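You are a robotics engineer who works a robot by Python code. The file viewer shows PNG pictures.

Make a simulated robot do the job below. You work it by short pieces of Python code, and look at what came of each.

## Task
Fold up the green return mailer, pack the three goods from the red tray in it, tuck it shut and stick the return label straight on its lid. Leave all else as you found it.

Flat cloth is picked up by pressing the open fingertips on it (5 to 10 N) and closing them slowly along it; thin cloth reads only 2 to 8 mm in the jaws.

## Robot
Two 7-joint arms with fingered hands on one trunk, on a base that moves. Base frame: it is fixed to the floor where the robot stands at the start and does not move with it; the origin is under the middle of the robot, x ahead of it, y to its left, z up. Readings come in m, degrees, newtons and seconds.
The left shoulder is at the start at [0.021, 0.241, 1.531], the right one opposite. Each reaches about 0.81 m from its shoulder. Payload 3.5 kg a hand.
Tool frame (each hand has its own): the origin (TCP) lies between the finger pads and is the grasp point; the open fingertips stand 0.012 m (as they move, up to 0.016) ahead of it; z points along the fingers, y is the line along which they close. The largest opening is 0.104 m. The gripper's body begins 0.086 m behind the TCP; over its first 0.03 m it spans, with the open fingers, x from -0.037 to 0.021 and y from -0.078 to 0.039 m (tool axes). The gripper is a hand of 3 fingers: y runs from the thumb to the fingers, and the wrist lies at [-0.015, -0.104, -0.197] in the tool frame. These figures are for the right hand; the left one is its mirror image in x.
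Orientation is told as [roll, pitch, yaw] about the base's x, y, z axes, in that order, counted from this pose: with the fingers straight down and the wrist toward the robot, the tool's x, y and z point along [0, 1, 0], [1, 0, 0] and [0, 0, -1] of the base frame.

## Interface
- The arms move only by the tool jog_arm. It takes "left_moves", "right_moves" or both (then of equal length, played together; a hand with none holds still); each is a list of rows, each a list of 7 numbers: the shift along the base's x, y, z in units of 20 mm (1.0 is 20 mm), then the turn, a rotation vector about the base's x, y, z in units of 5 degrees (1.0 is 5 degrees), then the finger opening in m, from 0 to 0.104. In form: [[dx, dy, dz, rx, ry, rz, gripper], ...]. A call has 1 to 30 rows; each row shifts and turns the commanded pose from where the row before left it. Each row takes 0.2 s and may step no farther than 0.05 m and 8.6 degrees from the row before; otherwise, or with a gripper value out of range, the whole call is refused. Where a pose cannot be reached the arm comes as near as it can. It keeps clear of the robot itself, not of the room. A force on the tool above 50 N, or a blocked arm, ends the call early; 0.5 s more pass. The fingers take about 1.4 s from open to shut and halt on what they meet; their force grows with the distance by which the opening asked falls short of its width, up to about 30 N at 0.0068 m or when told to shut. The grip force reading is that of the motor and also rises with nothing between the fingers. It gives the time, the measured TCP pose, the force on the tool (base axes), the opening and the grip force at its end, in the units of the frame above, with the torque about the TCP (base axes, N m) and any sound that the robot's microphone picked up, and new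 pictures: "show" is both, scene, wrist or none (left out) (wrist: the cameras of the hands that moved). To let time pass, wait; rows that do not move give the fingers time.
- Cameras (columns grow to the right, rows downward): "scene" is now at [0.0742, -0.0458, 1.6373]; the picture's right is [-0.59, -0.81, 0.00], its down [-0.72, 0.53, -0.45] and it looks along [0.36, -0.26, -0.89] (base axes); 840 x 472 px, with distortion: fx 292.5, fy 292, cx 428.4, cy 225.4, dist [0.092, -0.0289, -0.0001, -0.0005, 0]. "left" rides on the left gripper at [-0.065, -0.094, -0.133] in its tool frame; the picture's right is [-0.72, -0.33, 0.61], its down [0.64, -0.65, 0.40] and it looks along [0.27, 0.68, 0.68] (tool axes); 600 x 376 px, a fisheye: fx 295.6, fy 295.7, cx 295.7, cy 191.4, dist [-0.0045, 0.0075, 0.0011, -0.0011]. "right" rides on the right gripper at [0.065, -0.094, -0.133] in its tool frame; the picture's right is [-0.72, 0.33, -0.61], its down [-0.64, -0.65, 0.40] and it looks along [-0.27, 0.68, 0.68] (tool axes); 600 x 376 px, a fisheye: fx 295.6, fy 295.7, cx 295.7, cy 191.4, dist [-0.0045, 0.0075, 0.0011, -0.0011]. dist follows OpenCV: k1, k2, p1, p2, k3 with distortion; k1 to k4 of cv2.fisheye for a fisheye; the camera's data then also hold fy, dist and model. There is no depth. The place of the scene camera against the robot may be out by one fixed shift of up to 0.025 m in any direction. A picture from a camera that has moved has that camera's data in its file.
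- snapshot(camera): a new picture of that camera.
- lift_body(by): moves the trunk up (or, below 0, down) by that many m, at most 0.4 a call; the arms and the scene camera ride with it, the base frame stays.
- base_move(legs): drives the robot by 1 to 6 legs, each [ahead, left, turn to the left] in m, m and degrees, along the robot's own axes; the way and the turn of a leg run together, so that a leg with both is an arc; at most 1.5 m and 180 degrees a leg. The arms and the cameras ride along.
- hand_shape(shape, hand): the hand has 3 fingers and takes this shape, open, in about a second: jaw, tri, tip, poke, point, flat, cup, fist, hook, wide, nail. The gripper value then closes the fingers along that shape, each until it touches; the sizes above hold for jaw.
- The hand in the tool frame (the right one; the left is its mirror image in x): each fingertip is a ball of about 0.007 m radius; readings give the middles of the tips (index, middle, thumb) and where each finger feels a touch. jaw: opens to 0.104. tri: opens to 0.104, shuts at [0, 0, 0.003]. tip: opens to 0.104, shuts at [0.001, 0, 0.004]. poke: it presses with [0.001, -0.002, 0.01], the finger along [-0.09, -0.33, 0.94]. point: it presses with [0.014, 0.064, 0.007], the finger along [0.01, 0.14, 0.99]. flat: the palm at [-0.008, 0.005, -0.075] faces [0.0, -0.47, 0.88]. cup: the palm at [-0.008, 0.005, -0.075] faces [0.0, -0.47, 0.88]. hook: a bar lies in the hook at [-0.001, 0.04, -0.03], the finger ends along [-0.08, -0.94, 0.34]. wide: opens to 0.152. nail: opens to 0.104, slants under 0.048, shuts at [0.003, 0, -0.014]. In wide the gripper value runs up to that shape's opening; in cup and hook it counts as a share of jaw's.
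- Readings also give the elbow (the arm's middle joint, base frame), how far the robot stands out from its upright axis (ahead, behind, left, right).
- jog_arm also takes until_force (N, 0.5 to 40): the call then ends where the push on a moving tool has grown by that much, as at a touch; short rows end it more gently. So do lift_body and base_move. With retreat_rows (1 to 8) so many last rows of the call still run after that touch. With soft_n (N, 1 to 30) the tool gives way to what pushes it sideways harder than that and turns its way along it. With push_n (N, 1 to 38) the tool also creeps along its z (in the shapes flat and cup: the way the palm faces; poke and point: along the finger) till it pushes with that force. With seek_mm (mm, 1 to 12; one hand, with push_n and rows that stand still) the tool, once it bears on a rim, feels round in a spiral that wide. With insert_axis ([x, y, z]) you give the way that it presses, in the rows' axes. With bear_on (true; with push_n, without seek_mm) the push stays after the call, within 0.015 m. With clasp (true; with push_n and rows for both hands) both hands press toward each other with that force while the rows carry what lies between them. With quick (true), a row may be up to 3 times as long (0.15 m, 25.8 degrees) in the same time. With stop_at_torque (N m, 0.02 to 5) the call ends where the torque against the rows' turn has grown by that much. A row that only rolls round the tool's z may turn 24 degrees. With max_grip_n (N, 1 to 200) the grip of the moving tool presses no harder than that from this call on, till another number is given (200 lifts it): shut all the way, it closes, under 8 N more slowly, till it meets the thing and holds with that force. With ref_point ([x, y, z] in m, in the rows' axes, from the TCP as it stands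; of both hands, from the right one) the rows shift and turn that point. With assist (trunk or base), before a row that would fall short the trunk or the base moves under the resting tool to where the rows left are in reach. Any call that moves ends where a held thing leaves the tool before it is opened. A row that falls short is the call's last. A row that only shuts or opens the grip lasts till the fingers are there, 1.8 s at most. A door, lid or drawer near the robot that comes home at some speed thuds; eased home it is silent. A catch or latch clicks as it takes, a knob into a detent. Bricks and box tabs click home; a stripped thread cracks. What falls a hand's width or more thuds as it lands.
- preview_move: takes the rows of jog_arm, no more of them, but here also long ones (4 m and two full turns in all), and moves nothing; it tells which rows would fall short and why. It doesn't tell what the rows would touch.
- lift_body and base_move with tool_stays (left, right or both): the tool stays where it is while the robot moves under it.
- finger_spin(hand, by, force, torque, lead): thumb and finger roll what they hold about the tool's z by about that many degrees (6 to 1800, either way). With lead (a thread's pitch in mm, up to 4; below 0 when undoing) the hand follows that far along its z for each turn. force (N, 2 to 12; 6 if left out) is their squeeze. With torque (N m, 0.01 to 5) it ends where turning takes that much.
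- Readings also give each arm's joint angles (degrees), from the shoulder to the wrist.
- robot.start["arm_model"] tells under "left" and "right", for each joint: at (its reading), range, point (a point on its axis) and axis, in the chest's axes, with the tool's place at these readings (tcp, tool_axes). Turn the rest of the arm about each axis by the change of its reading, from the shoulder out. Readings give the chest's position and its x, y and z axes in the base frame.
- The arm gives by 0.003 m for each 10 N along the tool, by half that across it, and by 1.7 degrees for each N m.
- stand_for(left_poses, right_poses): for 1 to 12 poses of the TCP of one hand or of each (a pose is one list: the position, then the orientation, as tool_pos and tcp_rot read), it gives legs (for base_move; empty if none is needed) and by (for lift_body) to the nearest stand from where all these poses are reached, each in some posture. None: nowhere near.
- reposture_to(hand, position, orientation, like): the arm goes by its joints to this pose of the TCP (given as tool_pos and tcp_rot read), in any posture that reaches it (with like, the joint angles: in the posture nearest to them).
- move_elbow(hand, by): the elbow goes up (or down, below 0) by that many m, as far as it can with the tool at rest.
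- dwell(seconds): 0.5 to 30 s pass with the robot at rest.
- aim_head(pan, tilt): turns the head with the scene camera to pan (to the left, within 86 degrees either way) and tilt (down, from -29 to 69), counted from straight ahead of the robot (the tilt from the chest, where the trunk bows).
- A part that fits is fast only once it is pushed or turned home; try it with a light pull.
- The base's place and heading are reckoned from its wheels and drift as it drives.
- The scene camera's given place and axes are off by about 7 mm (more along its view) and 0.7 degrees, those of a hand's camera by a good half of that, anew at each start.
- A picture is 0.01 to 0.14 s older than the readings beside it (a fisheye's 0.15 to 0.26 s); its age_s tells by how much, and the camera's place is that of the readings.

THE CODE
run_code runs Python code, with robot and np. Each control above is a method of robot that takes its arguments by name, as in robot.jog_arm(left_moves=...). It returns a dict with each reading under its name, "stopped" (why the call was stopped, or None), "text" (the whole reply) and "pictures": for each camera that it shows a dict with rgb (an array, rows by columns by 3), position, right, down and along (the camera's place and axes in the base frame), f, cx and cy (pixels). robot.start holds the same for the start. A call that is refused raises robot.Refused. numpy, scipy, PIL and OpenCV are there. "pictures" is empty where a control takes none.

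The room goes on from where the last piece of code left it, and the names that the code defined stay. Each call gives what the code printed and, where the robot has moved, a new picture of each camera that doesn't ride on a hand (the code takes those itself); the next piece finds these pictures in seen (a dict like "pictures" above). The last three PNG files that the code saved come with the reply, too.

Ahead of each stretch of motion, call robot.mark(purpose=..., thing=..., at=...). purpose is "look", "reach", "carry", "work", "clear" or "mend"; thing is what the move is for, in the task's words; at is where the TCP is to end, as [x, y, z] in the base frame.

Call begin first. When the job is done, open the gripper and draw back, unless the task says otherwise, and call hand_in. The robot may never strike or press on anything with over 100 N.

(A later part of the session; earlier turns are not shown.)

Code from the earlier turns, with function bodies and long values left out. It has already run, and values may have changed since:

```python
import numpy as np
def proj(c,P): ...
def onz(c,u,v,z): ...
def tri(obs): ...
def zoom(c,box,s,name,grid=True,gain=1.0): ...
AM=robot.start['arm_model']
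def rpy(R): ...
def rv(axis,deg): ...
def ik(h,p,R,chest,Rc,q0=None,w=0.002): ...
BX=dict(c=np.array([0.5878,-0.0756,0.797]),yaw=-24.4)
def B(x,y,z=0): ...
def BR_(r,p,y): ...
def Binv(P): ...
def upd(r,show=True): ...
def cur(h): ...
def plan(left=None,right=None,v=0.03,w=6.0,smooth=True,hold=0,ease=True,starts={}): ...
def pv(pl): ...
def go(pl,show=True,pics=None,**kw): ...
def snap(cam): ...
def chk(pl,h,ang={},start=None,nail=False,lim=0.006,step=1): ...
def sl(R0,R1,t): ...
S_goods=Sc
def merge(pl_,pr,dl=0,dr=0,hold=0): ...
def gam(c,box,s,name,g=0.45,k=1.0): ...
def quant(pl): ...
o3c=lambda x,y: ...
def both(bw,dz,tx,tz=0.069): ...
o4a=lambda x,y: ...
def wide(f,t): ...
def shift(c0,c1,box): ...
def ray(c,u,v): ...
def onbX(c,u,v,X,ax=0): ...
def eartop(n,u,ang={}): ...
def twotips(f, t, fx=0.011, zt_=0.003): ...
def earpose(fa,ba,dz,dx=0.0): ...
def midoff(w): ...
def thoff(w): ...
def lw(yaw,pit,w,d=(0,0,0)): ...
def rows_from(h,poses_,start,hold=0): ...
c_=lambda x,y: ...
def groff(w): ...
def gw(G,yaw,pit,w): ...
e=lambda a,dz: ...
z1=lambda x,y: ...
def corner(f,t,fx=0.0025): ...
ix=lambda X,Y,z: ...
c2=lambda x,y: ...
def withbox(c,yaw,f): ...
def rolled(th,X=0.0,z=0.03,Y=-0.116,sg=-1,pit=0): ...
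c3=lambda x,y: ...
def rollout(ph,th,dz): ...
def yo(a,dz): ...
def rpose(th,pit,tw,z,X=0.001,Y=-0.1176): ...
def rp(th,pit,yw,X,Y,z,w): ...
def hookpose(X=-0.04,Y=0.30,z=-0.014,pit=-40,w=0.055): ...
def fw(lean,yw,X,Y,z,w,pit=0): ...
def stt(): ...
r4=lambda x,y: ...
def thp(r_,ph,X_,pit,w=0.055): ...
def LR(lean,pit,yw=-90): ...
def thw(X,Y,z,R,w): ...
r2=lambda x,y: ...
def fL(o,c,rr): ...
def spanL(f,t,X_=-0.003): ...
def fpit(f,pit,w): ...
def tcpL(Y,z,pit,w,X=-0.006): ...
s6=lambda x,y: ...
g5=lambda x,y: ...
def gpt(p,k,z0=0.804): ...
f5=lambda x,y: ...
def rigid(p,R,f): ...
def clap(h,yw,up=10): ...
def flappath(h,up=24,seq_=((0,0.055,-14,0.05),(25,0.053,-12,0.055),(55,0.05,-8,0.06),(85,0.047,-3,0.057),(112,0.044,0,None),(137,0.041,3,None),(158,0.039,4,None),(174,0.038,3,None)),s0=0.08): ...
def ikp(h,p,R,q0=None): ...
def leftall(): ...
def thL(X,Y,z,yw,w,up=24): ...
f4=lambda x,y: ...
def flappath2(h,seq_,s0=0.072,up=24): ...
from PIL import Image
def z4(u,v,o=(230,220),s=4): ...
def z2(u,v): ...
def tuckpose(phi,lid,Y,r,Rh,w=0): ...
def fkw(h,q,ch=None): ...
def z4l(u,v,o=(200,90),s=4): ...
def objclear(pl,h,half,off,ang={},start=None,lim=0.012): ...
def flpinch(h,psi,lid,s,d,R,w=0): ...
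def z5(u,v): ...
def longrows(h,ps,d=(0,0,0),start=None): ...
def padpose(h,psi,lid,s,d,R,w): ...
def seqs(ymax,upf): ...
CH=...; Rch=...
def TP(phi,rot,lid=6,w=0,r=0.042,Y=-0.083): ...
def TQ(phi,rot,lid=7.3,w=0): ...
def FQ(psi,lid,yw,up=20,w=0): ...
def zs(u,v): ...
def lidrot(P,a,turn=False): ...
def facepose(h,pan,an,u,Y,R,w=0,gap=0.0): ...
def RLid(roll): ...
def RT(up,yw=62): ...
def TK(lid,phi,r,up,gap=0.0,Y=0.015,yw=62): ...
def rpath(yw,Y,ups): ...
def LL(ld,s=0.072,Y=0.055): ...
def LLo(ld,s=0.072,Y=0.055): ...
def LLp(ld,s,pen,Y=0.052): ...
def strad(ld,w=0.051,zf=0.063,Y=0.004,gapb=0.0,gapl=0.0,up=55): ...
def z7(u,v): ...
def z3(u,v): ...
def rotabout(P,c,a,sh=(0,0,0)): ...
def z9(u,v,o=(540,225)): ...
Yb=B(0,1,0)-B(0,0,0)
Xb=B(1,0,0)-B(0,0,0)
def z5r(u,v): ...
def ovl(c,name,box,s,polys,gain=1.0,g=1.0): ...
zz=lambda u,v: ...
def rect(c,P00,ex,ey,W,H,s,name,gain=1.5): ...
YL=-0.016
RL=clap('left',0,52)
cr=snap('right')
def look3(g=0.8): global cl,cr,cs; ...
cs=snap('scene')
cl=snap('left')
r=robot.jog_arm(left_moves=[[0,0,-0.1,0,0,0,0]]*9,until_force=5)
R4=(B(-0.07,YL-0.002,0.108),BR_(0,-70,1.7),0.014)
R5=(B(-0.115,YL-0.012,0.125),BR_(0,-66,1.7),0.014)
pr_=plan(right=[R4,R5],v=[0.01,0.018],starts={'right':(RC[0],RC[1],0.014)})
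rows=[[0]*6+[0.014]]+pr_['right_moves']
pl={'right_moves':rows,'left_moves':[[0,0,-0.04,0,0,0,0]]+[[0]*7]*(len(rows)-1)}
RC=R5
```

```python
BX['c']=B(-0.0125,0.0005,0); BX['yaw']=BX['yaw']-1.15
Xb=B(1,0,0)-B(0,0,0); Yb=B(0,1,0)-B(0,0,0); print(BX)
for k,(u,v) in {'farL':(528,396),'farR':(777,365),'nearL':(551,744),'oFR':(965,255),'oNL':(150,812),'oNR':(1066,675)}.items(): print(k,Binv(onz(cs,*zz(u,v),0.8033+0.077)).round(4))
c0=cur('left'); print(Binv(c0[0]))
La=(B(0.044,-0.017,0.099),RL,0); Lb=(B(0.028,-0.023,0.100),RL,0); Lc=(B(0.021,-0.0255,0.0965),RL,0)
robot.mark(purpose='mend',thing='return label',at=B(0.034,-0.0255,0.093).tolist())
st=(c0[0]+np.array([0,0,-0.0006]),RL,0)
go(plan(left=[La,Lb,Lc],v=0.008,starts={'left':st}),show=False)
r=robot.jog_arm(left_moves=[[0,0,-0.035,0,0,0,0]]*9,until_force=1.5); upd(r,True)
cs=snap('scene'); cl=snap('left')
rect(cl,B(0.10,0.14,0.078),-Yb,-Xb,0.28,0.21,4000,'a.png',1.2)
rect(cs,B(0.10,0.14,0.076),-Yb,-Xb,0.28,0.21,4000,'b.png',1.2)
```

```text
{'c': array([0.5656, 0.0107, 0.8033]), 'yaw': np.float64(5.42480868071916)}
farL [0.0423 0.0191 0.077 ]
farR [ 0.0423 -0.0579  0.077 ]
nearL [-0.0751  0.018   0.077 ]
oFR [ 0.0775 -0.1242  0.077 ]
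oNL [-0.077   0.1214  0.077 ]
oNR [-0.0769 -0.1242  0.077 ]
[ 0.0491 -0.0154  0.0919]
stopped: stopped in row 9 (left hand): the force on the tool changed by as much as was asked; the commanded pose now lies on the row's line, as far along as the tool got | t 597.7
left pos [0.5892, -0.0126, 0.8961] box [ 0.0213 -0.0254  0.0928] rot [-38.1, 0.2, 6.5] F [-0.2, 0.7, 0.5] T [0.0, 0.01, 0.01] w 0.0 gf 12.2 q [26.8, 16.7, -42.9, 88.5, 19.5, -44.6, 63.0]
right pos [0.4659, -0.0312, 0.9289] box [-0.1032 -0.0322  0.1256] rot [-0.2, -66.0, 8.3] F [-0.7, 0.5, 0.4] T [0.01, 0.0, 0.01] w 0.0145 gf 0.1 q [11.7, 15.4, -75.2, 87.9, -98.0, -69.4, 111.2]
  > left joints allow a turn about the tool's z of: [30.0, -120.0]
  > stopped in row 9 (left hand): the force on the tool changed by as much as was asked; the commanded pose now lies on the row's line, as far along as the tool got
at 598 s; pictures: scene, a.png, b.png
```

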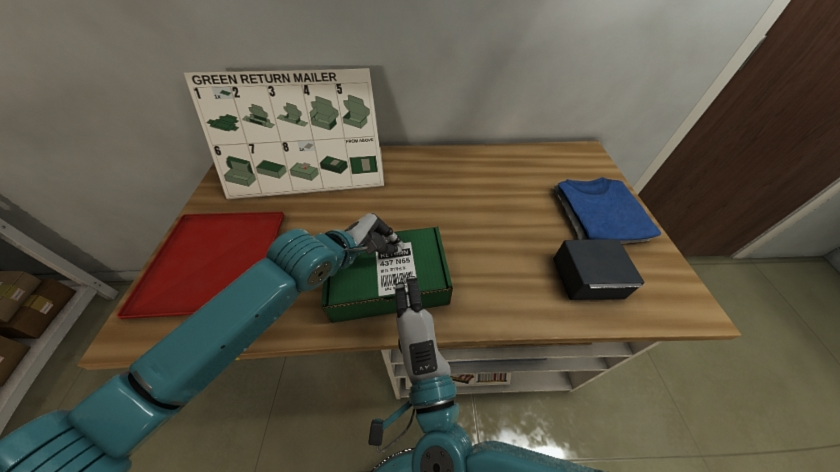

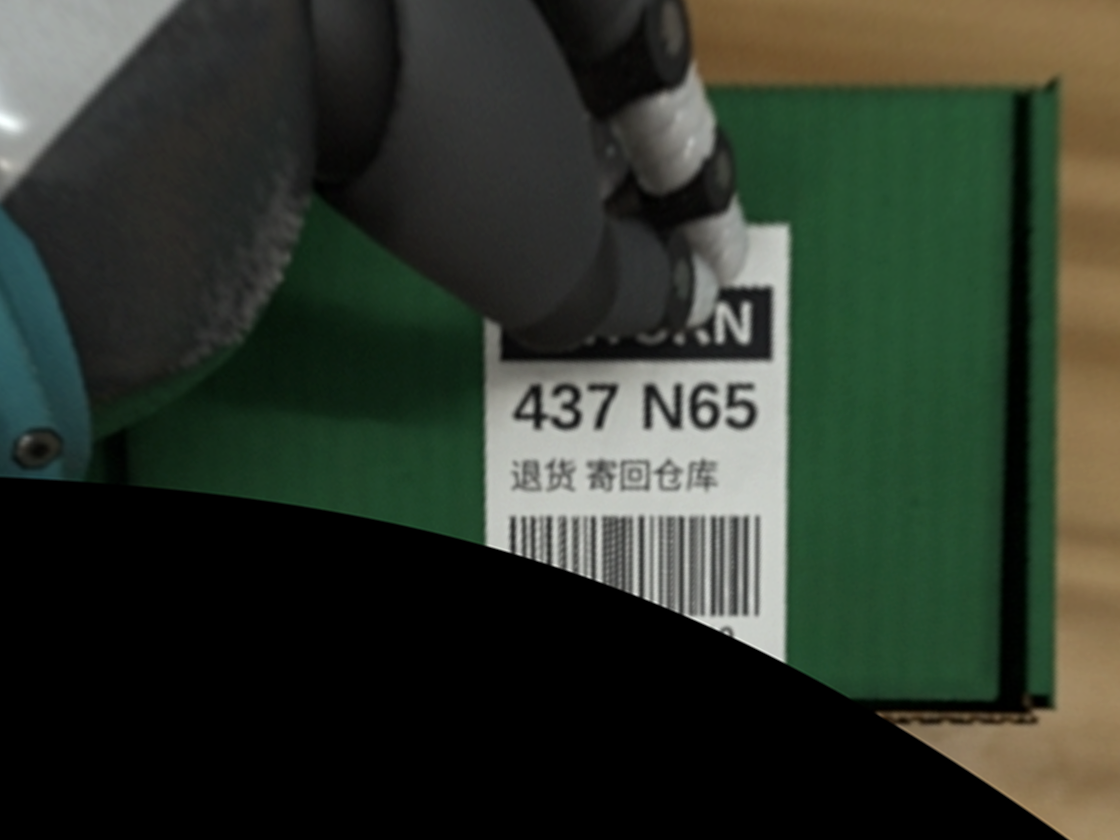

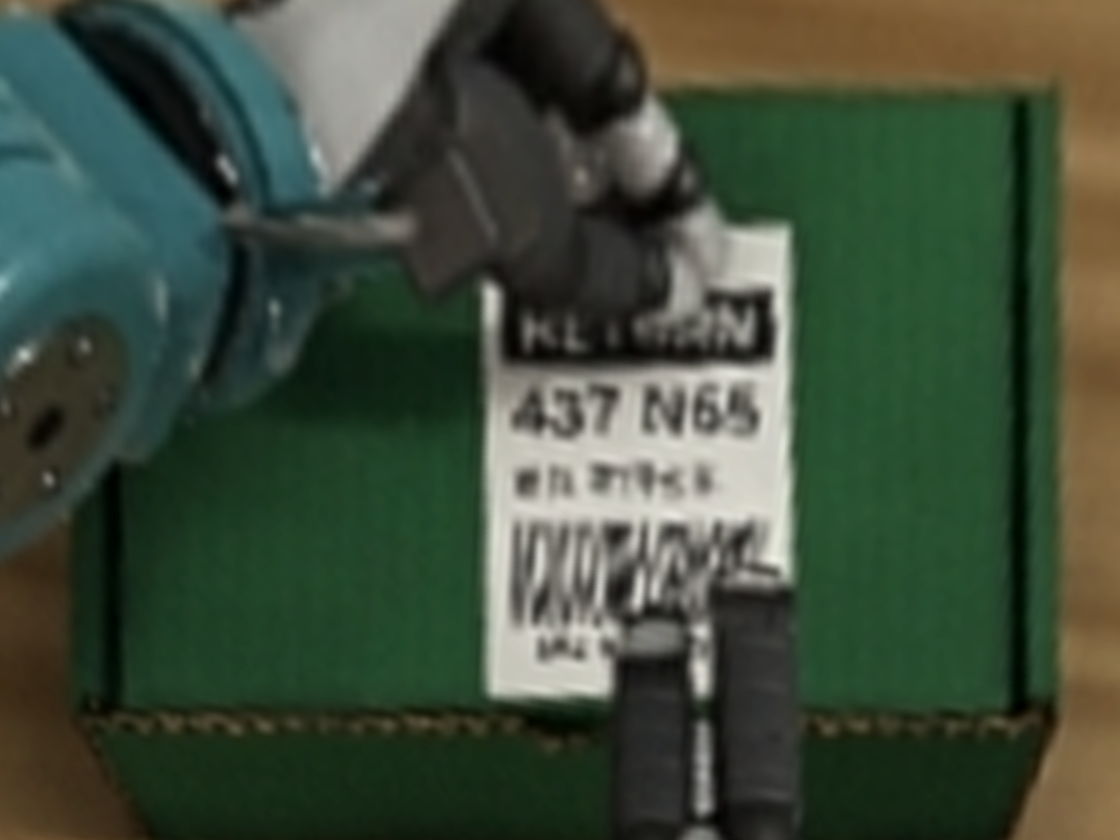

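```python
d=(Xb*0.012+np.array([0,0,-0.0001]))/0.02
w=np.array([0.5,1,1,1,1,0.5]); w/=w.sum()
r=robot.jog_arm(left_moves=[list(d*k)+[0,0,0,0] for k in w]); upd(r,True)
cs=snap('scene'); cl=snap('left')
rect(cl,B(0.10,0.14,0.078),-Yb,-Xb,0.28,0.21,4000,'a.png',1.2)
rect(cs,B(0.10,0.14,0.076),-Yb,-Xb,0.28,0.21,4000,'b.png',1.2)
```

```text
stopped: None | t 599.2
left pos [0.6, -0.0116, 0.8973] box [ 0.0322 -0.0254  0.094 ] rot [-38.1, 0.2, 6.5] F [-0.7, 0.0, 1.5] T [0.0, 0.0, -0.01] w 0.0 gf 12.3 q [28.8, 16.0, -43.0, 85.5, 21.2, -43.7, 61.8]
right pos [0.4659, -0.0312, 0.9289] box [-0.1032 -0.0322  0.1256] rot [-0.2, -66.0, 8.3] F [-0.3, 0.5, -0.5] T [-0.02, -0.03, 0.04] w 0.0145 gf 0.0 q [11.7, 15.4, -75.2, 87.9, -98.0, -69.4, 111.2]
  > left joints allow a turn about the tool's z of: [30.0, -120.0]
at 599 s; pictures: scene, a.png, b.png
```

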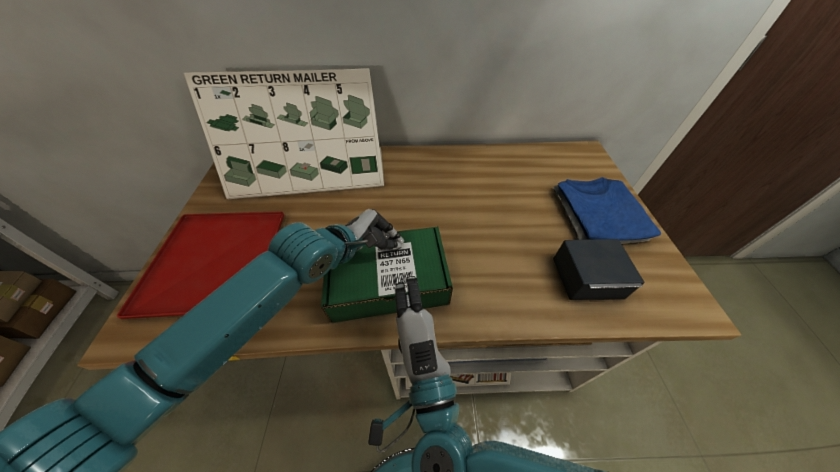

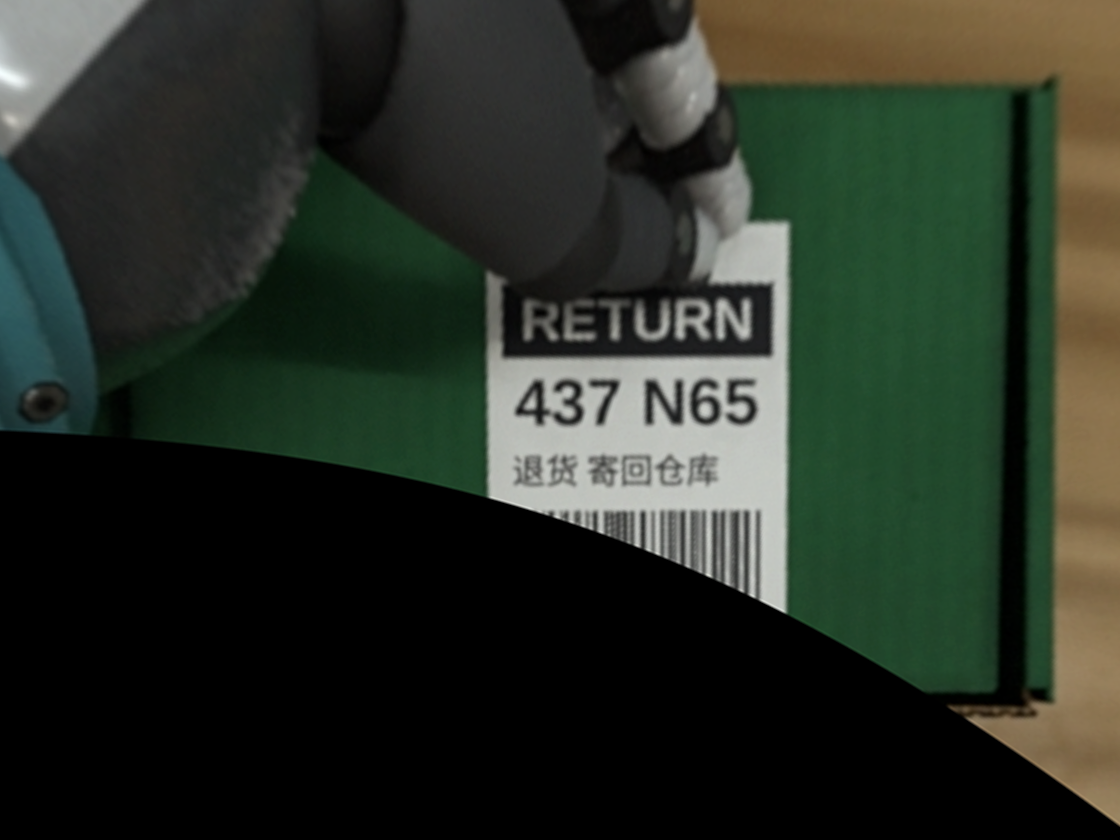

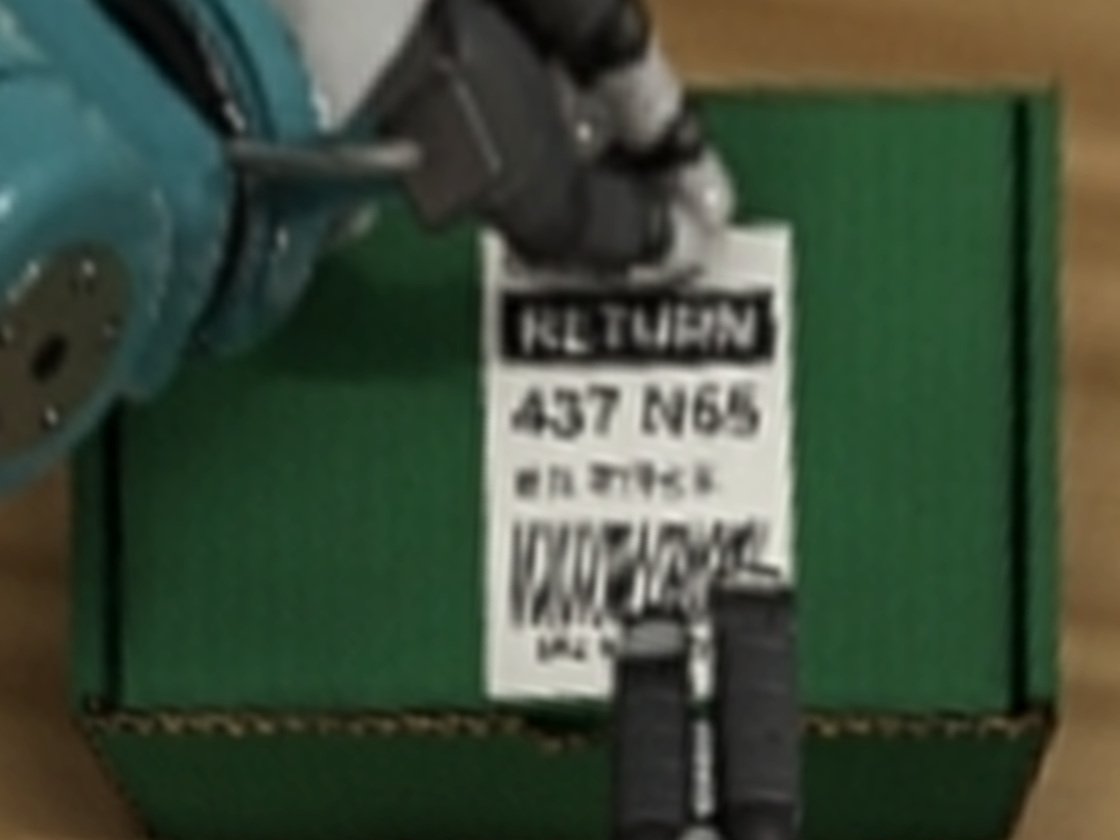

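```python
S0=robot.start['pictures']['scene']
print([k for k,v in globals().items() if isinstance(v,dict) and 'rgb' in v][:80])
for nm,c in (('a.png',S_goods),('b.png',cs)):
    rect(c,np.array([1.12,0.60,0.802]),np.array([0,-1.,0]),np.array([-1.,0,0]),0.75,0.50,1500,nm,1.1)
Image.fromarray(S_goods['rgb']).save('c.png')
print(S_goods['position'],cs['position'])
print(r['text'])
```

```text
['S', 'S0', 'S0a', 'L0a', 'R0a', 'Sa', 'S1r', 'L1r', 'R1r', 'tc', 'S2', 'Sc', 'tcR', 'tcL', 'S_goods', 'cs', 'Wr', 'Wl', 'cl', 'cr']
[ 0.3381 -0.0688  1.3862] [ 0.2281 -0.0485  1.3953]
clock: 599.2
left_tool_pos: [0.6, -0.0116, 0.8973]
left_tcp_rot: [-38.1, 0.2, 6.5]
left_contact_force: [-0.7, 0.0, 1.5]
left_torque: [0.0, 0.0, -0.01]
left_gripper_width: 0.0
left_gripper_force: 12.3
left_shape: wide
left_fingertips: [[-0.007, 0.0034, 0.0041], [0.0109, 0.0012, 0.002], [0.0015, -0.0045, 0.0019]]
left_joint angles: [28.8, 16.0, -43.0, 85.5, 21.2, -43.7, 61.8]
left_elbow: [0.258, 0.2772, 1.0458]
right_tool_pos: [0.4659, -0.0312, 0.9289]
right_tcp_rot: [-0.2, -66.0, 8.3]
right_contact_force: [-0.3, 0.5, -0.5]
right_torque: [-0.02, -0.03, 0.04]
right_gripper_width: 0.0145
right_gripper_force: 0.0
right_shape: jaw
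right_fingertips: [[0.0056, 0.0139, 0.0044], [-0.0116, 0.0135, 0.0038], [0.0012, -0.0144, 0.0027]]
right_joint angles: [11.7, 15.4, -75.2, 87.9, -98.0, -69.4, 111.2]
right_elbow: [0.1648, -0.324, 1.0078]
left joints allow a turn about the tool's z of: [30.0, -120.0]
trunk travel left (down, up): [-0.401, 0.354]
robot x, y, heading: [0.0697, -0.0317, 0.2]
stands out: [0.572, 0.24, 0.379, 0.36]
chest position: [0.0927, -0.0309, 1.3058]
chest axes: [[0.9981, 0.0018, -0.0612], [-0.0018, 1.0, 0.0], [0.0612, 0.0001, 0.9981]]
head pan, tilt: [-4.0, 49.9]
at 599 s; pictures: a.png, b.png, c.png
```

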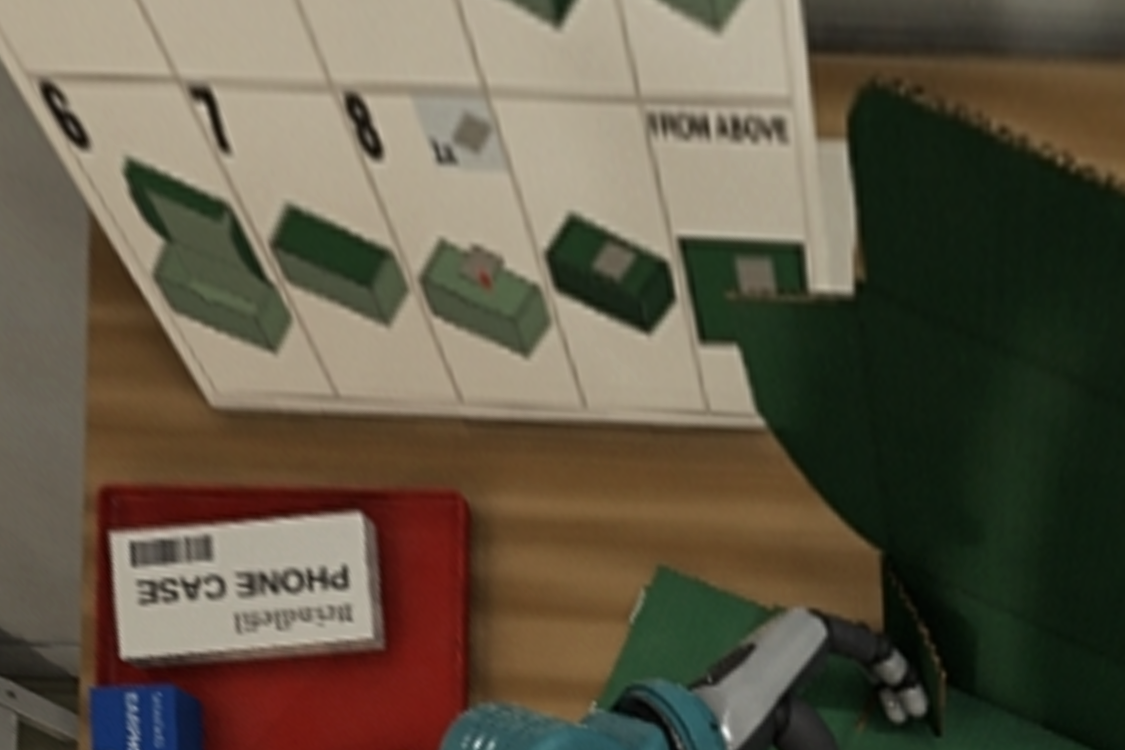

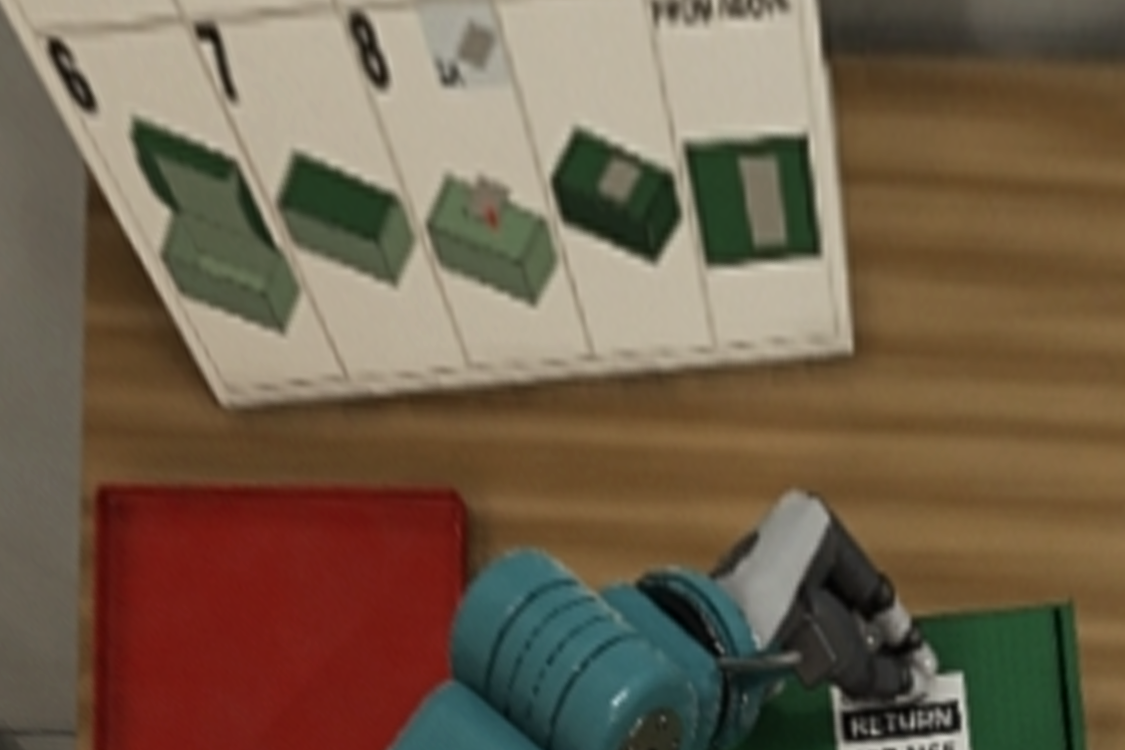

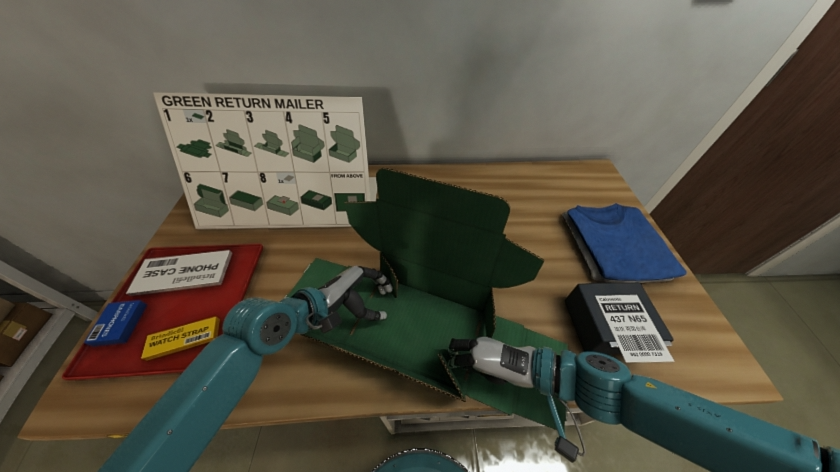

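```python
rect(S0,np.array([1.12,0.60,0.802]),np.array([0,-1.,0]),np.array([-1.,0,0]),0.75,0.50,1500,'a.png',1.1)
print(CH,Rch)
```

```text
[ 0.0936 -0.0327  1.3053] [[ 0.9981 -0.0018  0.0624]
 [ 0.0019  1.      0.    ]
 [-0.0624  0.0002  0.9981]]
at 599 s; pictures: a.png
```

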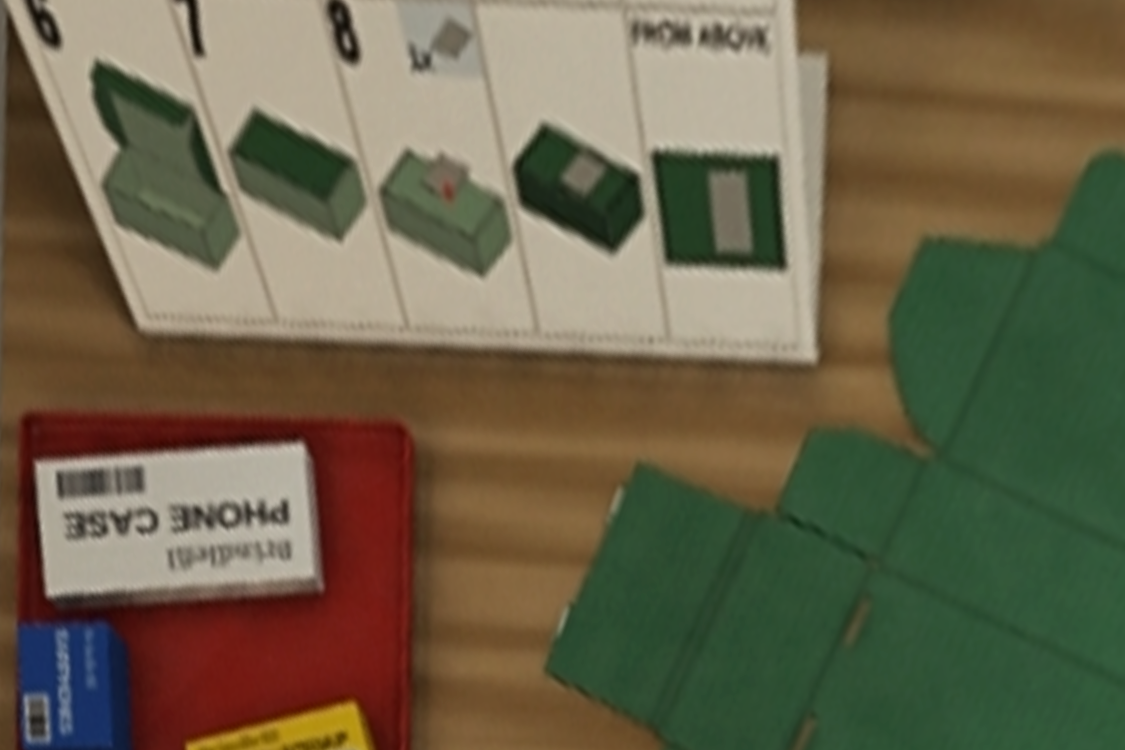

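```python
CH=np.array(r['chest position']); Rch=np.array(r['chest axes']).T
print(AM['right']['range'])
def hookR(fw,dn): # z points fw deg forward of +y, dn deg down ; y horizontal
    z=np.array([np.sin(np.radians(fw))*np.cos(np.radians(dn)),np.cos(np.radians(fw))*np.cos(np.radians(dn)),-np.sin(np.radians(dn))])
    y=np.array([np.cos(np.radians(fw)),-np.sin(np.radians(fw)),0]); return np.c_[np.cross(y,z),y,z]
BRc=np.array([0.885,0.0325,0.803]); BL=np.array([0.849,0.451,0.803]); ex=(BRc-BL)/np.linalg.norm(BRc-BL); back=np.cross([0,0,1],ex)
for a in (30,33,35,38):
    up=np.cos(np.radians(a))*np.array([0,0,1.])+np.sin(np.radians(a))*back
    print(a,proj(cs,BRc+up*0.30).round(1),proj(cs,BL+up*0.30).round(1))
print(tri([(cs,369.5,68.5),(cr,*z2(404,428))]))
up=np.cos(np.radians(35))*np.array([0,0,1.])+np.sin(np.radians(35))*back
E=BRc+up*0.095; print(E)
for fw in (15,30,45):
  for dn in (15,30):
    R=hookR(fw,dn); w=0.07; p=E-R@np.array([0,w/2-0.008,-0.014])
    for bx,bz in ((0.11,0),(0.11,-0.1),(0.14,0),(0.14,-0.1)):
        ch=CH+np.array([bx,0,bz]); q,e_,er,pts=ik('right',p,R,ch,Rch,[30,15,-40,50,-20,-20,40])
        print(fw,dn,bx,bz,p.round(3),q.round(),round(e_,3),round(er,1),'elbow',pts[3].round(2),'wrist',pts[-1].round(2))
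```

```text
[[-66.0, 170.0], [-23.0, 147.0], [-147.0, 147.0], [2.0, 144.0], [-164.0, 164.0], [-115.0, 115.0], [-172.0, 172.0]]
30 [[368.2  68.8]] [[183.6  73.2]]
33 [[368.5  69.9]] [[187.8  74.4]]
35 [[368.7  70.8]] [[190.6  75.3]]
38 [[369.1  72.4]] [[194.8  77. ]]
(array([1.2066, 0.0591, 0.9924]), [[0.7, 0.1], [-0.5, -0.5]])
[0.9393 0.0372 0.8808]
15 15 0.11 0 [0.917 0.057 0.877] [ 57. -12. -66.  11.  34.  10.  94.] 0.086 10.8 elbow [ 0.46 -0.18  1.14] wrist [ 0.73 -0.08  0.97]
15 15 0.11 -0.1 [0.917 0.057 0.877] [ 65. -12. -76.  11.  26.  11. 115.] 0.044 6.0 elbow [ 0.48 -0.18  1.07] wrist [ 0.76 -0.07  0.93]
15 15 0.14 0 [0.917 0.057 0.877] [ 55. -12. -68.  11.  33.  13.  95.] 0.065 9.0 elbow [ 0.49 -0.18  1.13] wrist [ 0.75 -0.08  0.96]
15 15 0.14 -0.1 [0.917 0.057 0.877] [ 62. -12. -71.  11.  18.  14. 117.] 0.023 3.5 elbow [ 0.51 -0.18  1.06] wrist [ 0.78 -0.07  0.92]
15 30 0.11 0 [0.916 0.056 0.874] [ 59. -13. -69.  11.  45.   1.  78.] 0.079 6.9 elbow [ 0.47 -0.18  1.15] wrist [ 0.74 -0.07  0.99]
15 30 0.11 -0.1 [0.916 0.056 0.874] [ 64. -15. -34.  12.  71.  -9.  19.] 0.037 3.9 elbow [ 0.49 -0.18  1.09] wrist [ 0.77 -0.06  0.95]
15 30 0.14 0 [0.916 0.056 0.874] [ 58. -13. -71.  11.  34.   3.  90.] 0.057 5.4 elbow [ 0.49 -0.18  1.15] wrist [ 0.76 -0.07  0.97]
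15 30 0.14 -0.1 [0.916 0.056 0.874] [ 62. -17. -15.  11.  66. -12.   5.] 0.015 1.7 elbow [ 0.51 -0.18  1.08] wrist [ 0.8  -0.06  0.94]
30 15 0.11 0 [0.923 0.062 0.877] [ 53. -19. -14.  11.  28.   9.  52.] 0.086 7.9 elbow [ 0.46 -0.17  1.14] wrist [ 0.72 -0.06  0.97]
30 15 0.11 -0.1 [0.923 0.062 0.877] [ 59. -20.  -9.  11.  21.   6.  56.] 0.041 3.5 elbow [ 0.47 -0.16  1.07] wrist [ 0.75 -0.04  0.93]
30 15 0.14 0 [0.923 0.062 0.877] [ 51. -19. -20.  11.  29.  11.  55.] 0.064 6.7 elbow [ 0.48 -0.17  1.13] wrist [ 0.74 -0.05  0.96]
30 15 0.14 -0.1 [0.923 0.062 0.877] [ 58. -19. -26.  11.  39.  10.  55.] 0.018 1.8 elbow [ 0.5  -0.16  1.06] wrist [ 0.77 -0.04  0.92]
30 30 0.11 0 [0.922 0.061 0.874] [ 55. -20.  -5.  11. -84.  -6. 148.] 0.08 2.9 elbow [ 0.46 -0.16  1.15] wrist [ 0.73 -0.05  0.99]
30 30 0.11 -0.1 [0.922 0.061 0.874] [ 64. -19. -37.  11. -29. -10. 128.] 0.036 0.8 elbow [ 0.48 -0.16  1.08] wrist [ 0.76 -0.04  0.95]
30 30 0.14 0 [0.922 0.061 0.874] [ 54. -18. -34.  11. -73.  -9. 164.] 0.057 2.5 elbow [ 0.49 -0.16  1.14] wrist [ 0.75 -0.04  0.97]
30 30 0.14 -0.1 [0.922 0.061 0.874] [ 62. -20. -28.  12. -40.  -9. 128.] 0.011 0.2 elbow [ 0.5  -0.15  1.08] wrist [ 0.78 -0.03  0.94]
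45 15 0.11 0 [0.93  0.066 0.877] [ 53. -21. -22.  11.  75.  18.  16.] 0.093 8.5 elbow [ 0.45 -0.15  1.14] wrist [ 0.71 -0.03  0.97]
45 15 0.11 -0.1 [0.93  0.066 0.877] [ 57. -21. -28.  18. -72. -20. 170.] 0.048 5.9 elbow [ 0.46 -0.15  1.06] wrist [ 0.74 -0.02  0.94]
45 15 0.14 0 [0.93  0.066 0.877] [ 51. -21. -31.  11.  80.  21.  20.] 0.071 7.6 elbow [ 0.47 -0.15  1.14] wrist [ 0.73 -0.03  0.96]
45 15 0.14 -0.1 [0.93  0.066 0.877] [ 53. -21. -30.  23. -73. -22. 170.] 0.027 4.8 elbow [ 0.48 -0.15  1.04] wrist [ 0.76 -0.01  0.93]
45 30 0.11 0 [0.929 0.065 0.874] [ 56. -21. -36.  11. -61. -20. 161.] 0.088 4.6 elbow [ 0.46 -0.15  1.15] wrist [ 0.72 -0.03  0.99]
45 30 0.11 -0.1 [0.929 0.065 0.874] [ 65. -21. -62.  11. -26. -25. 156.] 0.045 2.5 elbow [ 0.47 -0.14  1.09] wrist [ 0.75 -0.01  0.96]
45 30 0.14 0 [0.929 0.065 0.874] [ 55. -21. -46.  11. -57. -22. 167.] 0.066 4.2 elbow [ 0.48 -0.14  1.15] wrist [ 0.74 -0.02  0.98]
45 30 0.14 -0.1 [0.929 0.065 0.874] [ 66. -21. -85.  13. -10. -29. 163.] 0.022 1.6 elbow [ 0.49 -0.14  1.08] wrist [0.76 0.   0.95]
at 599 s; pictures: none, as the robot has not moved
```

```python
for fw,dn in ((15,25),(30,25),(45,25)):
    R=hookR(fw,dn); w=0.07; p=E-R@np.array([0,w/2-0.008,-0.014])
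    ps=[list(p+np.array(d))+list(rpy(R)) for d in ((0.012,0,0),(0.012,-0.04,0),(-0.045,0,0))]
    try: o=robot.stand_for(right_poses=ps); print(fw,dn,o['text'])
    except Exception as e: print(e)
print(onz(cs,400,398,0.0),onz(cs,572,391,0.0),onz(cs,382,352,0.6))
print(robot.start['text'][:1500])
Image.fromarray(gam(robot.start['pictures']['scene'])['rgb'] if False else robot.start['pictures']['scene']['rgb']).save('a.png')
zoom(cs,(300,320,700,472),3,'b.png',gain=1.6)
```

```text
15 25 legs: [[0.075, 0.0, 0.0], [0.0, 0.0, 15.0]]
by: -0.3
30 25 legs: [[0.15, 0.15, 0.0]]
by: -0.2
45 25 legs: [[0.15, 0.15, 0.0]]
by: -0.2
[0.4802 0.0311 0.    ] [ 0.4658 -0.679   0.    ] [0.4752 0.0428 0.6   ]
clock: 0.0
left_tool_pos: [0.2831, -0.0133, 1.065]
left_tcp_rot: [0.1, 0.0, 0.0]
left_contact_force: [0.5, 0.2, -0.1]
left_torque: [-0.01, -0.04, 0.0]
left_gripper_width: 0.1034
left_gripper_force: 0.1
left_shape: jaw
left_fingertips: [[-0.0065, 0.0574, 0.0029], [0.0101, 0.0588, 0.0038], [-0.0006, -0.0586, 0.0013]]
left_joint angles: [4.7, 7.2, -63.4, 106.8, -25.7, -85.4, 62.7]
left_elbow: [0.0553, 0.2538, 1.2299]
right_tool_pos: [0.2794, -0.357, 1.0118]
right_tcp_rot: [0.1, 0.0, 0.1]
right_contact_force: [0.0, -0.7, -0.7]
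right_torque: [-0.02, -0.02, 0.0]
right_gripper_width: 0.1034
right_gripper_force: 0.1
right_shape: jaw
right_fingertips: [[0.0057, 0.0582, 0.0027], [-0.0115, 0.0587, 0.0039], [0.0004, -0.0594, 0.002]]
right_joint angles: [-31.3, 31.6, 1.8, 110.0, 19.9, -40.4, 13.7]
right_elbow: [-0.0887, -0.4, 1.297]
trunk travel left (down, up): [-0.625, 0.129]
robot x, y, heading: [-0.0003, 0.0021, -0.0]
stands out: [0.359, 0.24, 0.319, 0.466]
chest position: [0.0009, -0.0001, 1.5323]
chest axes: [[1.0, 0.0, -0.0036], [0.0, 1.0, 0.0], [0.0036, 0.0, 1.0]]
head pan, tilt: [-36.2, 63.4]
at 599 s; pictures: scene, a.png, b.png
```

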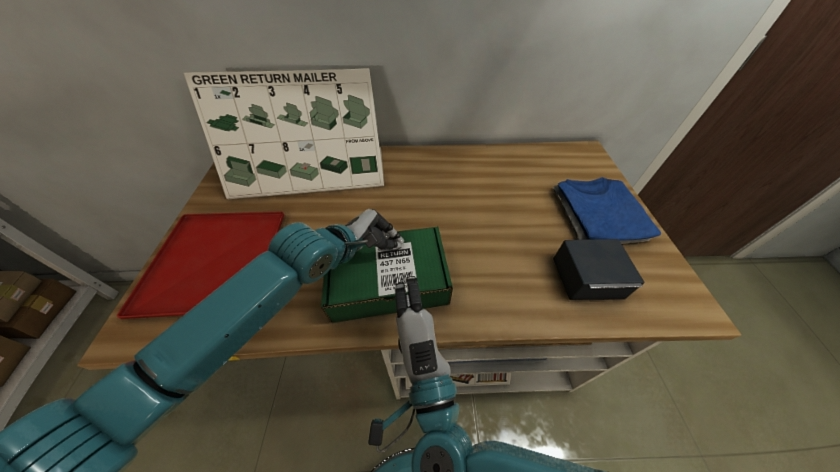

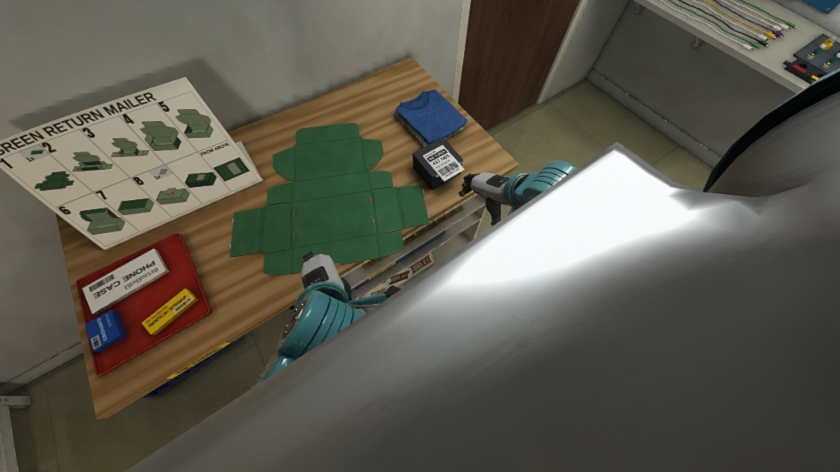

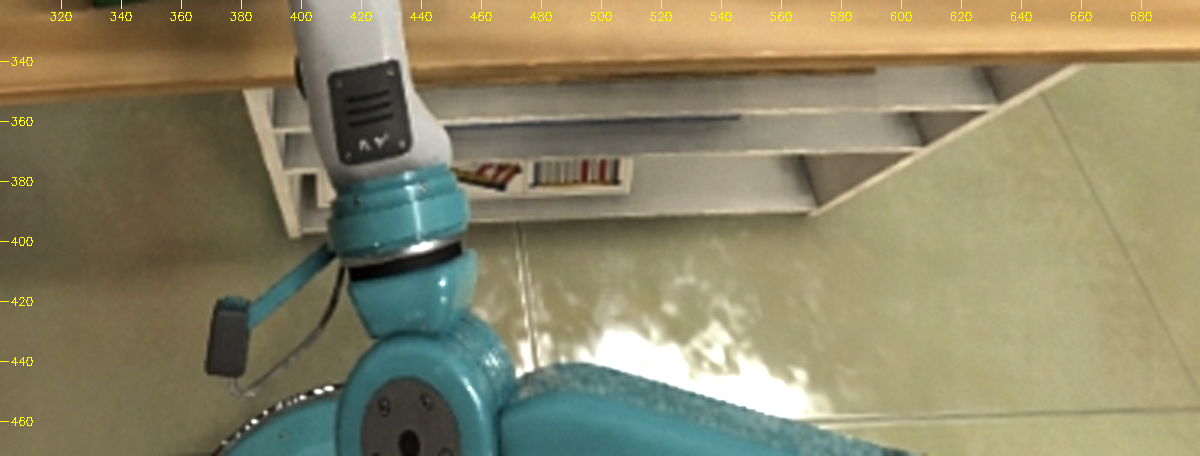

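```python
Rz=lambda a: rv([0,0,1],a)
chN=np.array([0.17,0.03,0])+Rz(25)@np.array([0.023,0,0])+np.array([0,0,CH[2]]); RchN=Rz(25)@Rch
for fw,dn in ((20,20),(30,20),(30,28)):
    R=hookR(fw,dn); w=0.07; p=E-R@np.array([0,w/2-0.008,-0.014])
    for d in ((0.012,-0.045,0),(0.012,0,0),(-0.045,0,0)):
        q,e_,er,pts=ik('right',p+np.array(d),R,chN,RchN,[45,5,-70,45,-30,-20,110])
        print(fw,dn,d,q.round(),round(e_,3),round(er,1),'elbow',pts[3].round(2),'wrist',pts[-1].round(2))
RW=(np.array([0.50,-0.25,1.0]),hookR(58,24),0.07)
pr_=plan(right=[(np.array([0.465,-0.09,0.965]),sl(RC[1],RW[1],0.3),0.03),RW],v=0.03,w=8,starts={'right':RC})
pv(pr_); chk(pr_,'right',start=RC,lim=0.02); print(ikp('right',RW[0],RW[1]))
```

```text
20 20 (0.012, -0.045, 0) [ 48.  18. -36.  11.  -1.  25. 117.] 0.006 1.3 elbow [ 0.54 -0.15  1.11] wrist [ 0.81 -0.1   0.92]
20 20 (0.012, 0, 0) [ 49.  14. -31.  11.  -2.  21. 111.] 0.01 1.8 elbow [ 0.54 -0.12  1.12] wrist [ 0.8  -0.06  0.92]
20 20 (-0.045, 0, 0) [ 29.  18. -20.  47. -14.   7. 116.] 0.0 0.0 elbow [ 0.48 -0.19  1.05] wrist [ 0.76 -0.06  0.91]
30 20 (0.012, -0.045, 0) [ 43.  14. -14.  19.  -0.  16.  98.] 0.0 0.0 elbow [ 0.53 -0.14  1.1 ] wrist [ 0.8  -0.08  0.91]
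30 20 (0.012, 0, 0) [48.  8. -3. 11. -5. 18. 90.] 0.005 0.7 elbow [ 0.54 -0.11  1.11] wrist [ 0.79 -0.03  0.92]
30 20 (-0.045, 0, 0) [ 25.   6.   1.  51. -27.   1. 110.] 0.0 0.0 elbow [ 0.45 -0.14  1.04] wrist [ 0.74 -0.03  0.91]
30 28 (0.012, -0.045, 0) [ 38.  17. -16.  35. -22.  -0. 119.] 0.0 0.0 elbow [ 0.51 -0.16  1.08] wrist [ 0.8  -0.07  0.93]
30 28 (0.012, 0, 0) [ 43.   8.  -1.  25. -24.   3. 103.] 0.0 0.0 elbow [ 0.52 -0.11  1.09] wrist [ 0.8  -0.03  0.93]
30 28 (-0.045, 0, 0) [ 27.  18. -24.  58. -35. -16. 137.] 0.0 0.0 elbow [ 0.47 -0.18  1.05] wrist [ 0.74 -0.03  0.93]
12 rows: every row is in reach
right fingertips at the last pose, as now bent (base frame): [[0.512, -0.26, 1.004], [0.506, -0.264, 0.988], [0.494, -0.237, 0.999]]
([-3, 46, -39, 131, -39, -63, 152], np.float64(0.0))
at 599 s; pictures: scene
```

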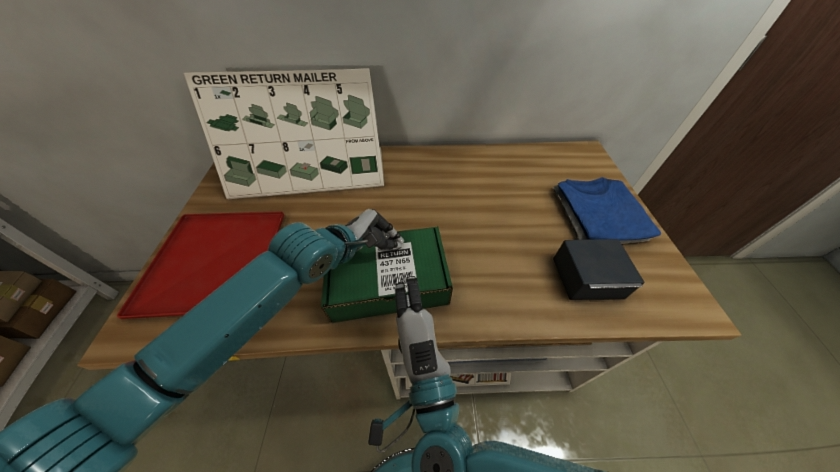

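```python
robot.mark(purpose='work',thing='return label',at=B(0.022,-0.027,0.091).tolist())
c0=cur('left'); st=(c0[0]+np.array([0,0,-0.001]),RL,0)
pl_=plan(left=[(B(0.028,-0.026,0.098),RL,0),(B(0.022,-0.027,0.0965),RL,0)],v=0.003,starts={'left':st})
go(quant(merge(pl_,pr_)),show=False); RC=RW
def press(n=9,F=9):
    r=robot.jog_arm(left_moves=[[0,0,-0.075,0,0,0,0]]*n,until_force=F); upd(r,False)
    print(Binv(r['left_tool_pos']).round(4),r['left_contact_force'],r['stopped'] is not None,[l for l in r['text'].split('\n') if 'sound' in l or 'heard' in l])
    return r
r=press()
def hop(X,Y=-0.027):
    c0=cur('left'); b=Binv(c0[0]); z=0.0965+(X-0.022)*0.033
    st=(c0[0]+np.array([0,0,-0.001]),RL,0)
    go(plan(left=[(B(b[0]-0.002,b[1],b[2]+0.007),RL,0),(B((b[0]+X)/2,Y,z+0.008),RL,0),(B(X+0.002,Y,z+0.003),RL,0),(B(X,Y,z),RL,0)],v=0.012,starts={'left':st}),show=False)
robot.mark(purpose='work',thing='return label',at=B(-0.017,-0.027,0.090).tolist())
hop(-0.017); r=press()
cs=snap('scene'); cl=snap('left')
rect(cl,B(0.10,0.14,0.077),-Yb,-Xb,0.28,0.21,4000,'a.png',1.2)
rect(cs,B(0.10,0.14,0.076),-Yb,-Xb,0.28,0.21,4000,'b.png',1.2)
```

```text
[ 0.0241 -0.0281  0.0921] [0.7, -0.4, 3.0] True []
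[-0.0183 -0.028   0.0924] [0.5, -0.4, 2.7] True []
at 608 s; pictures: scene, a.png, b.png
```

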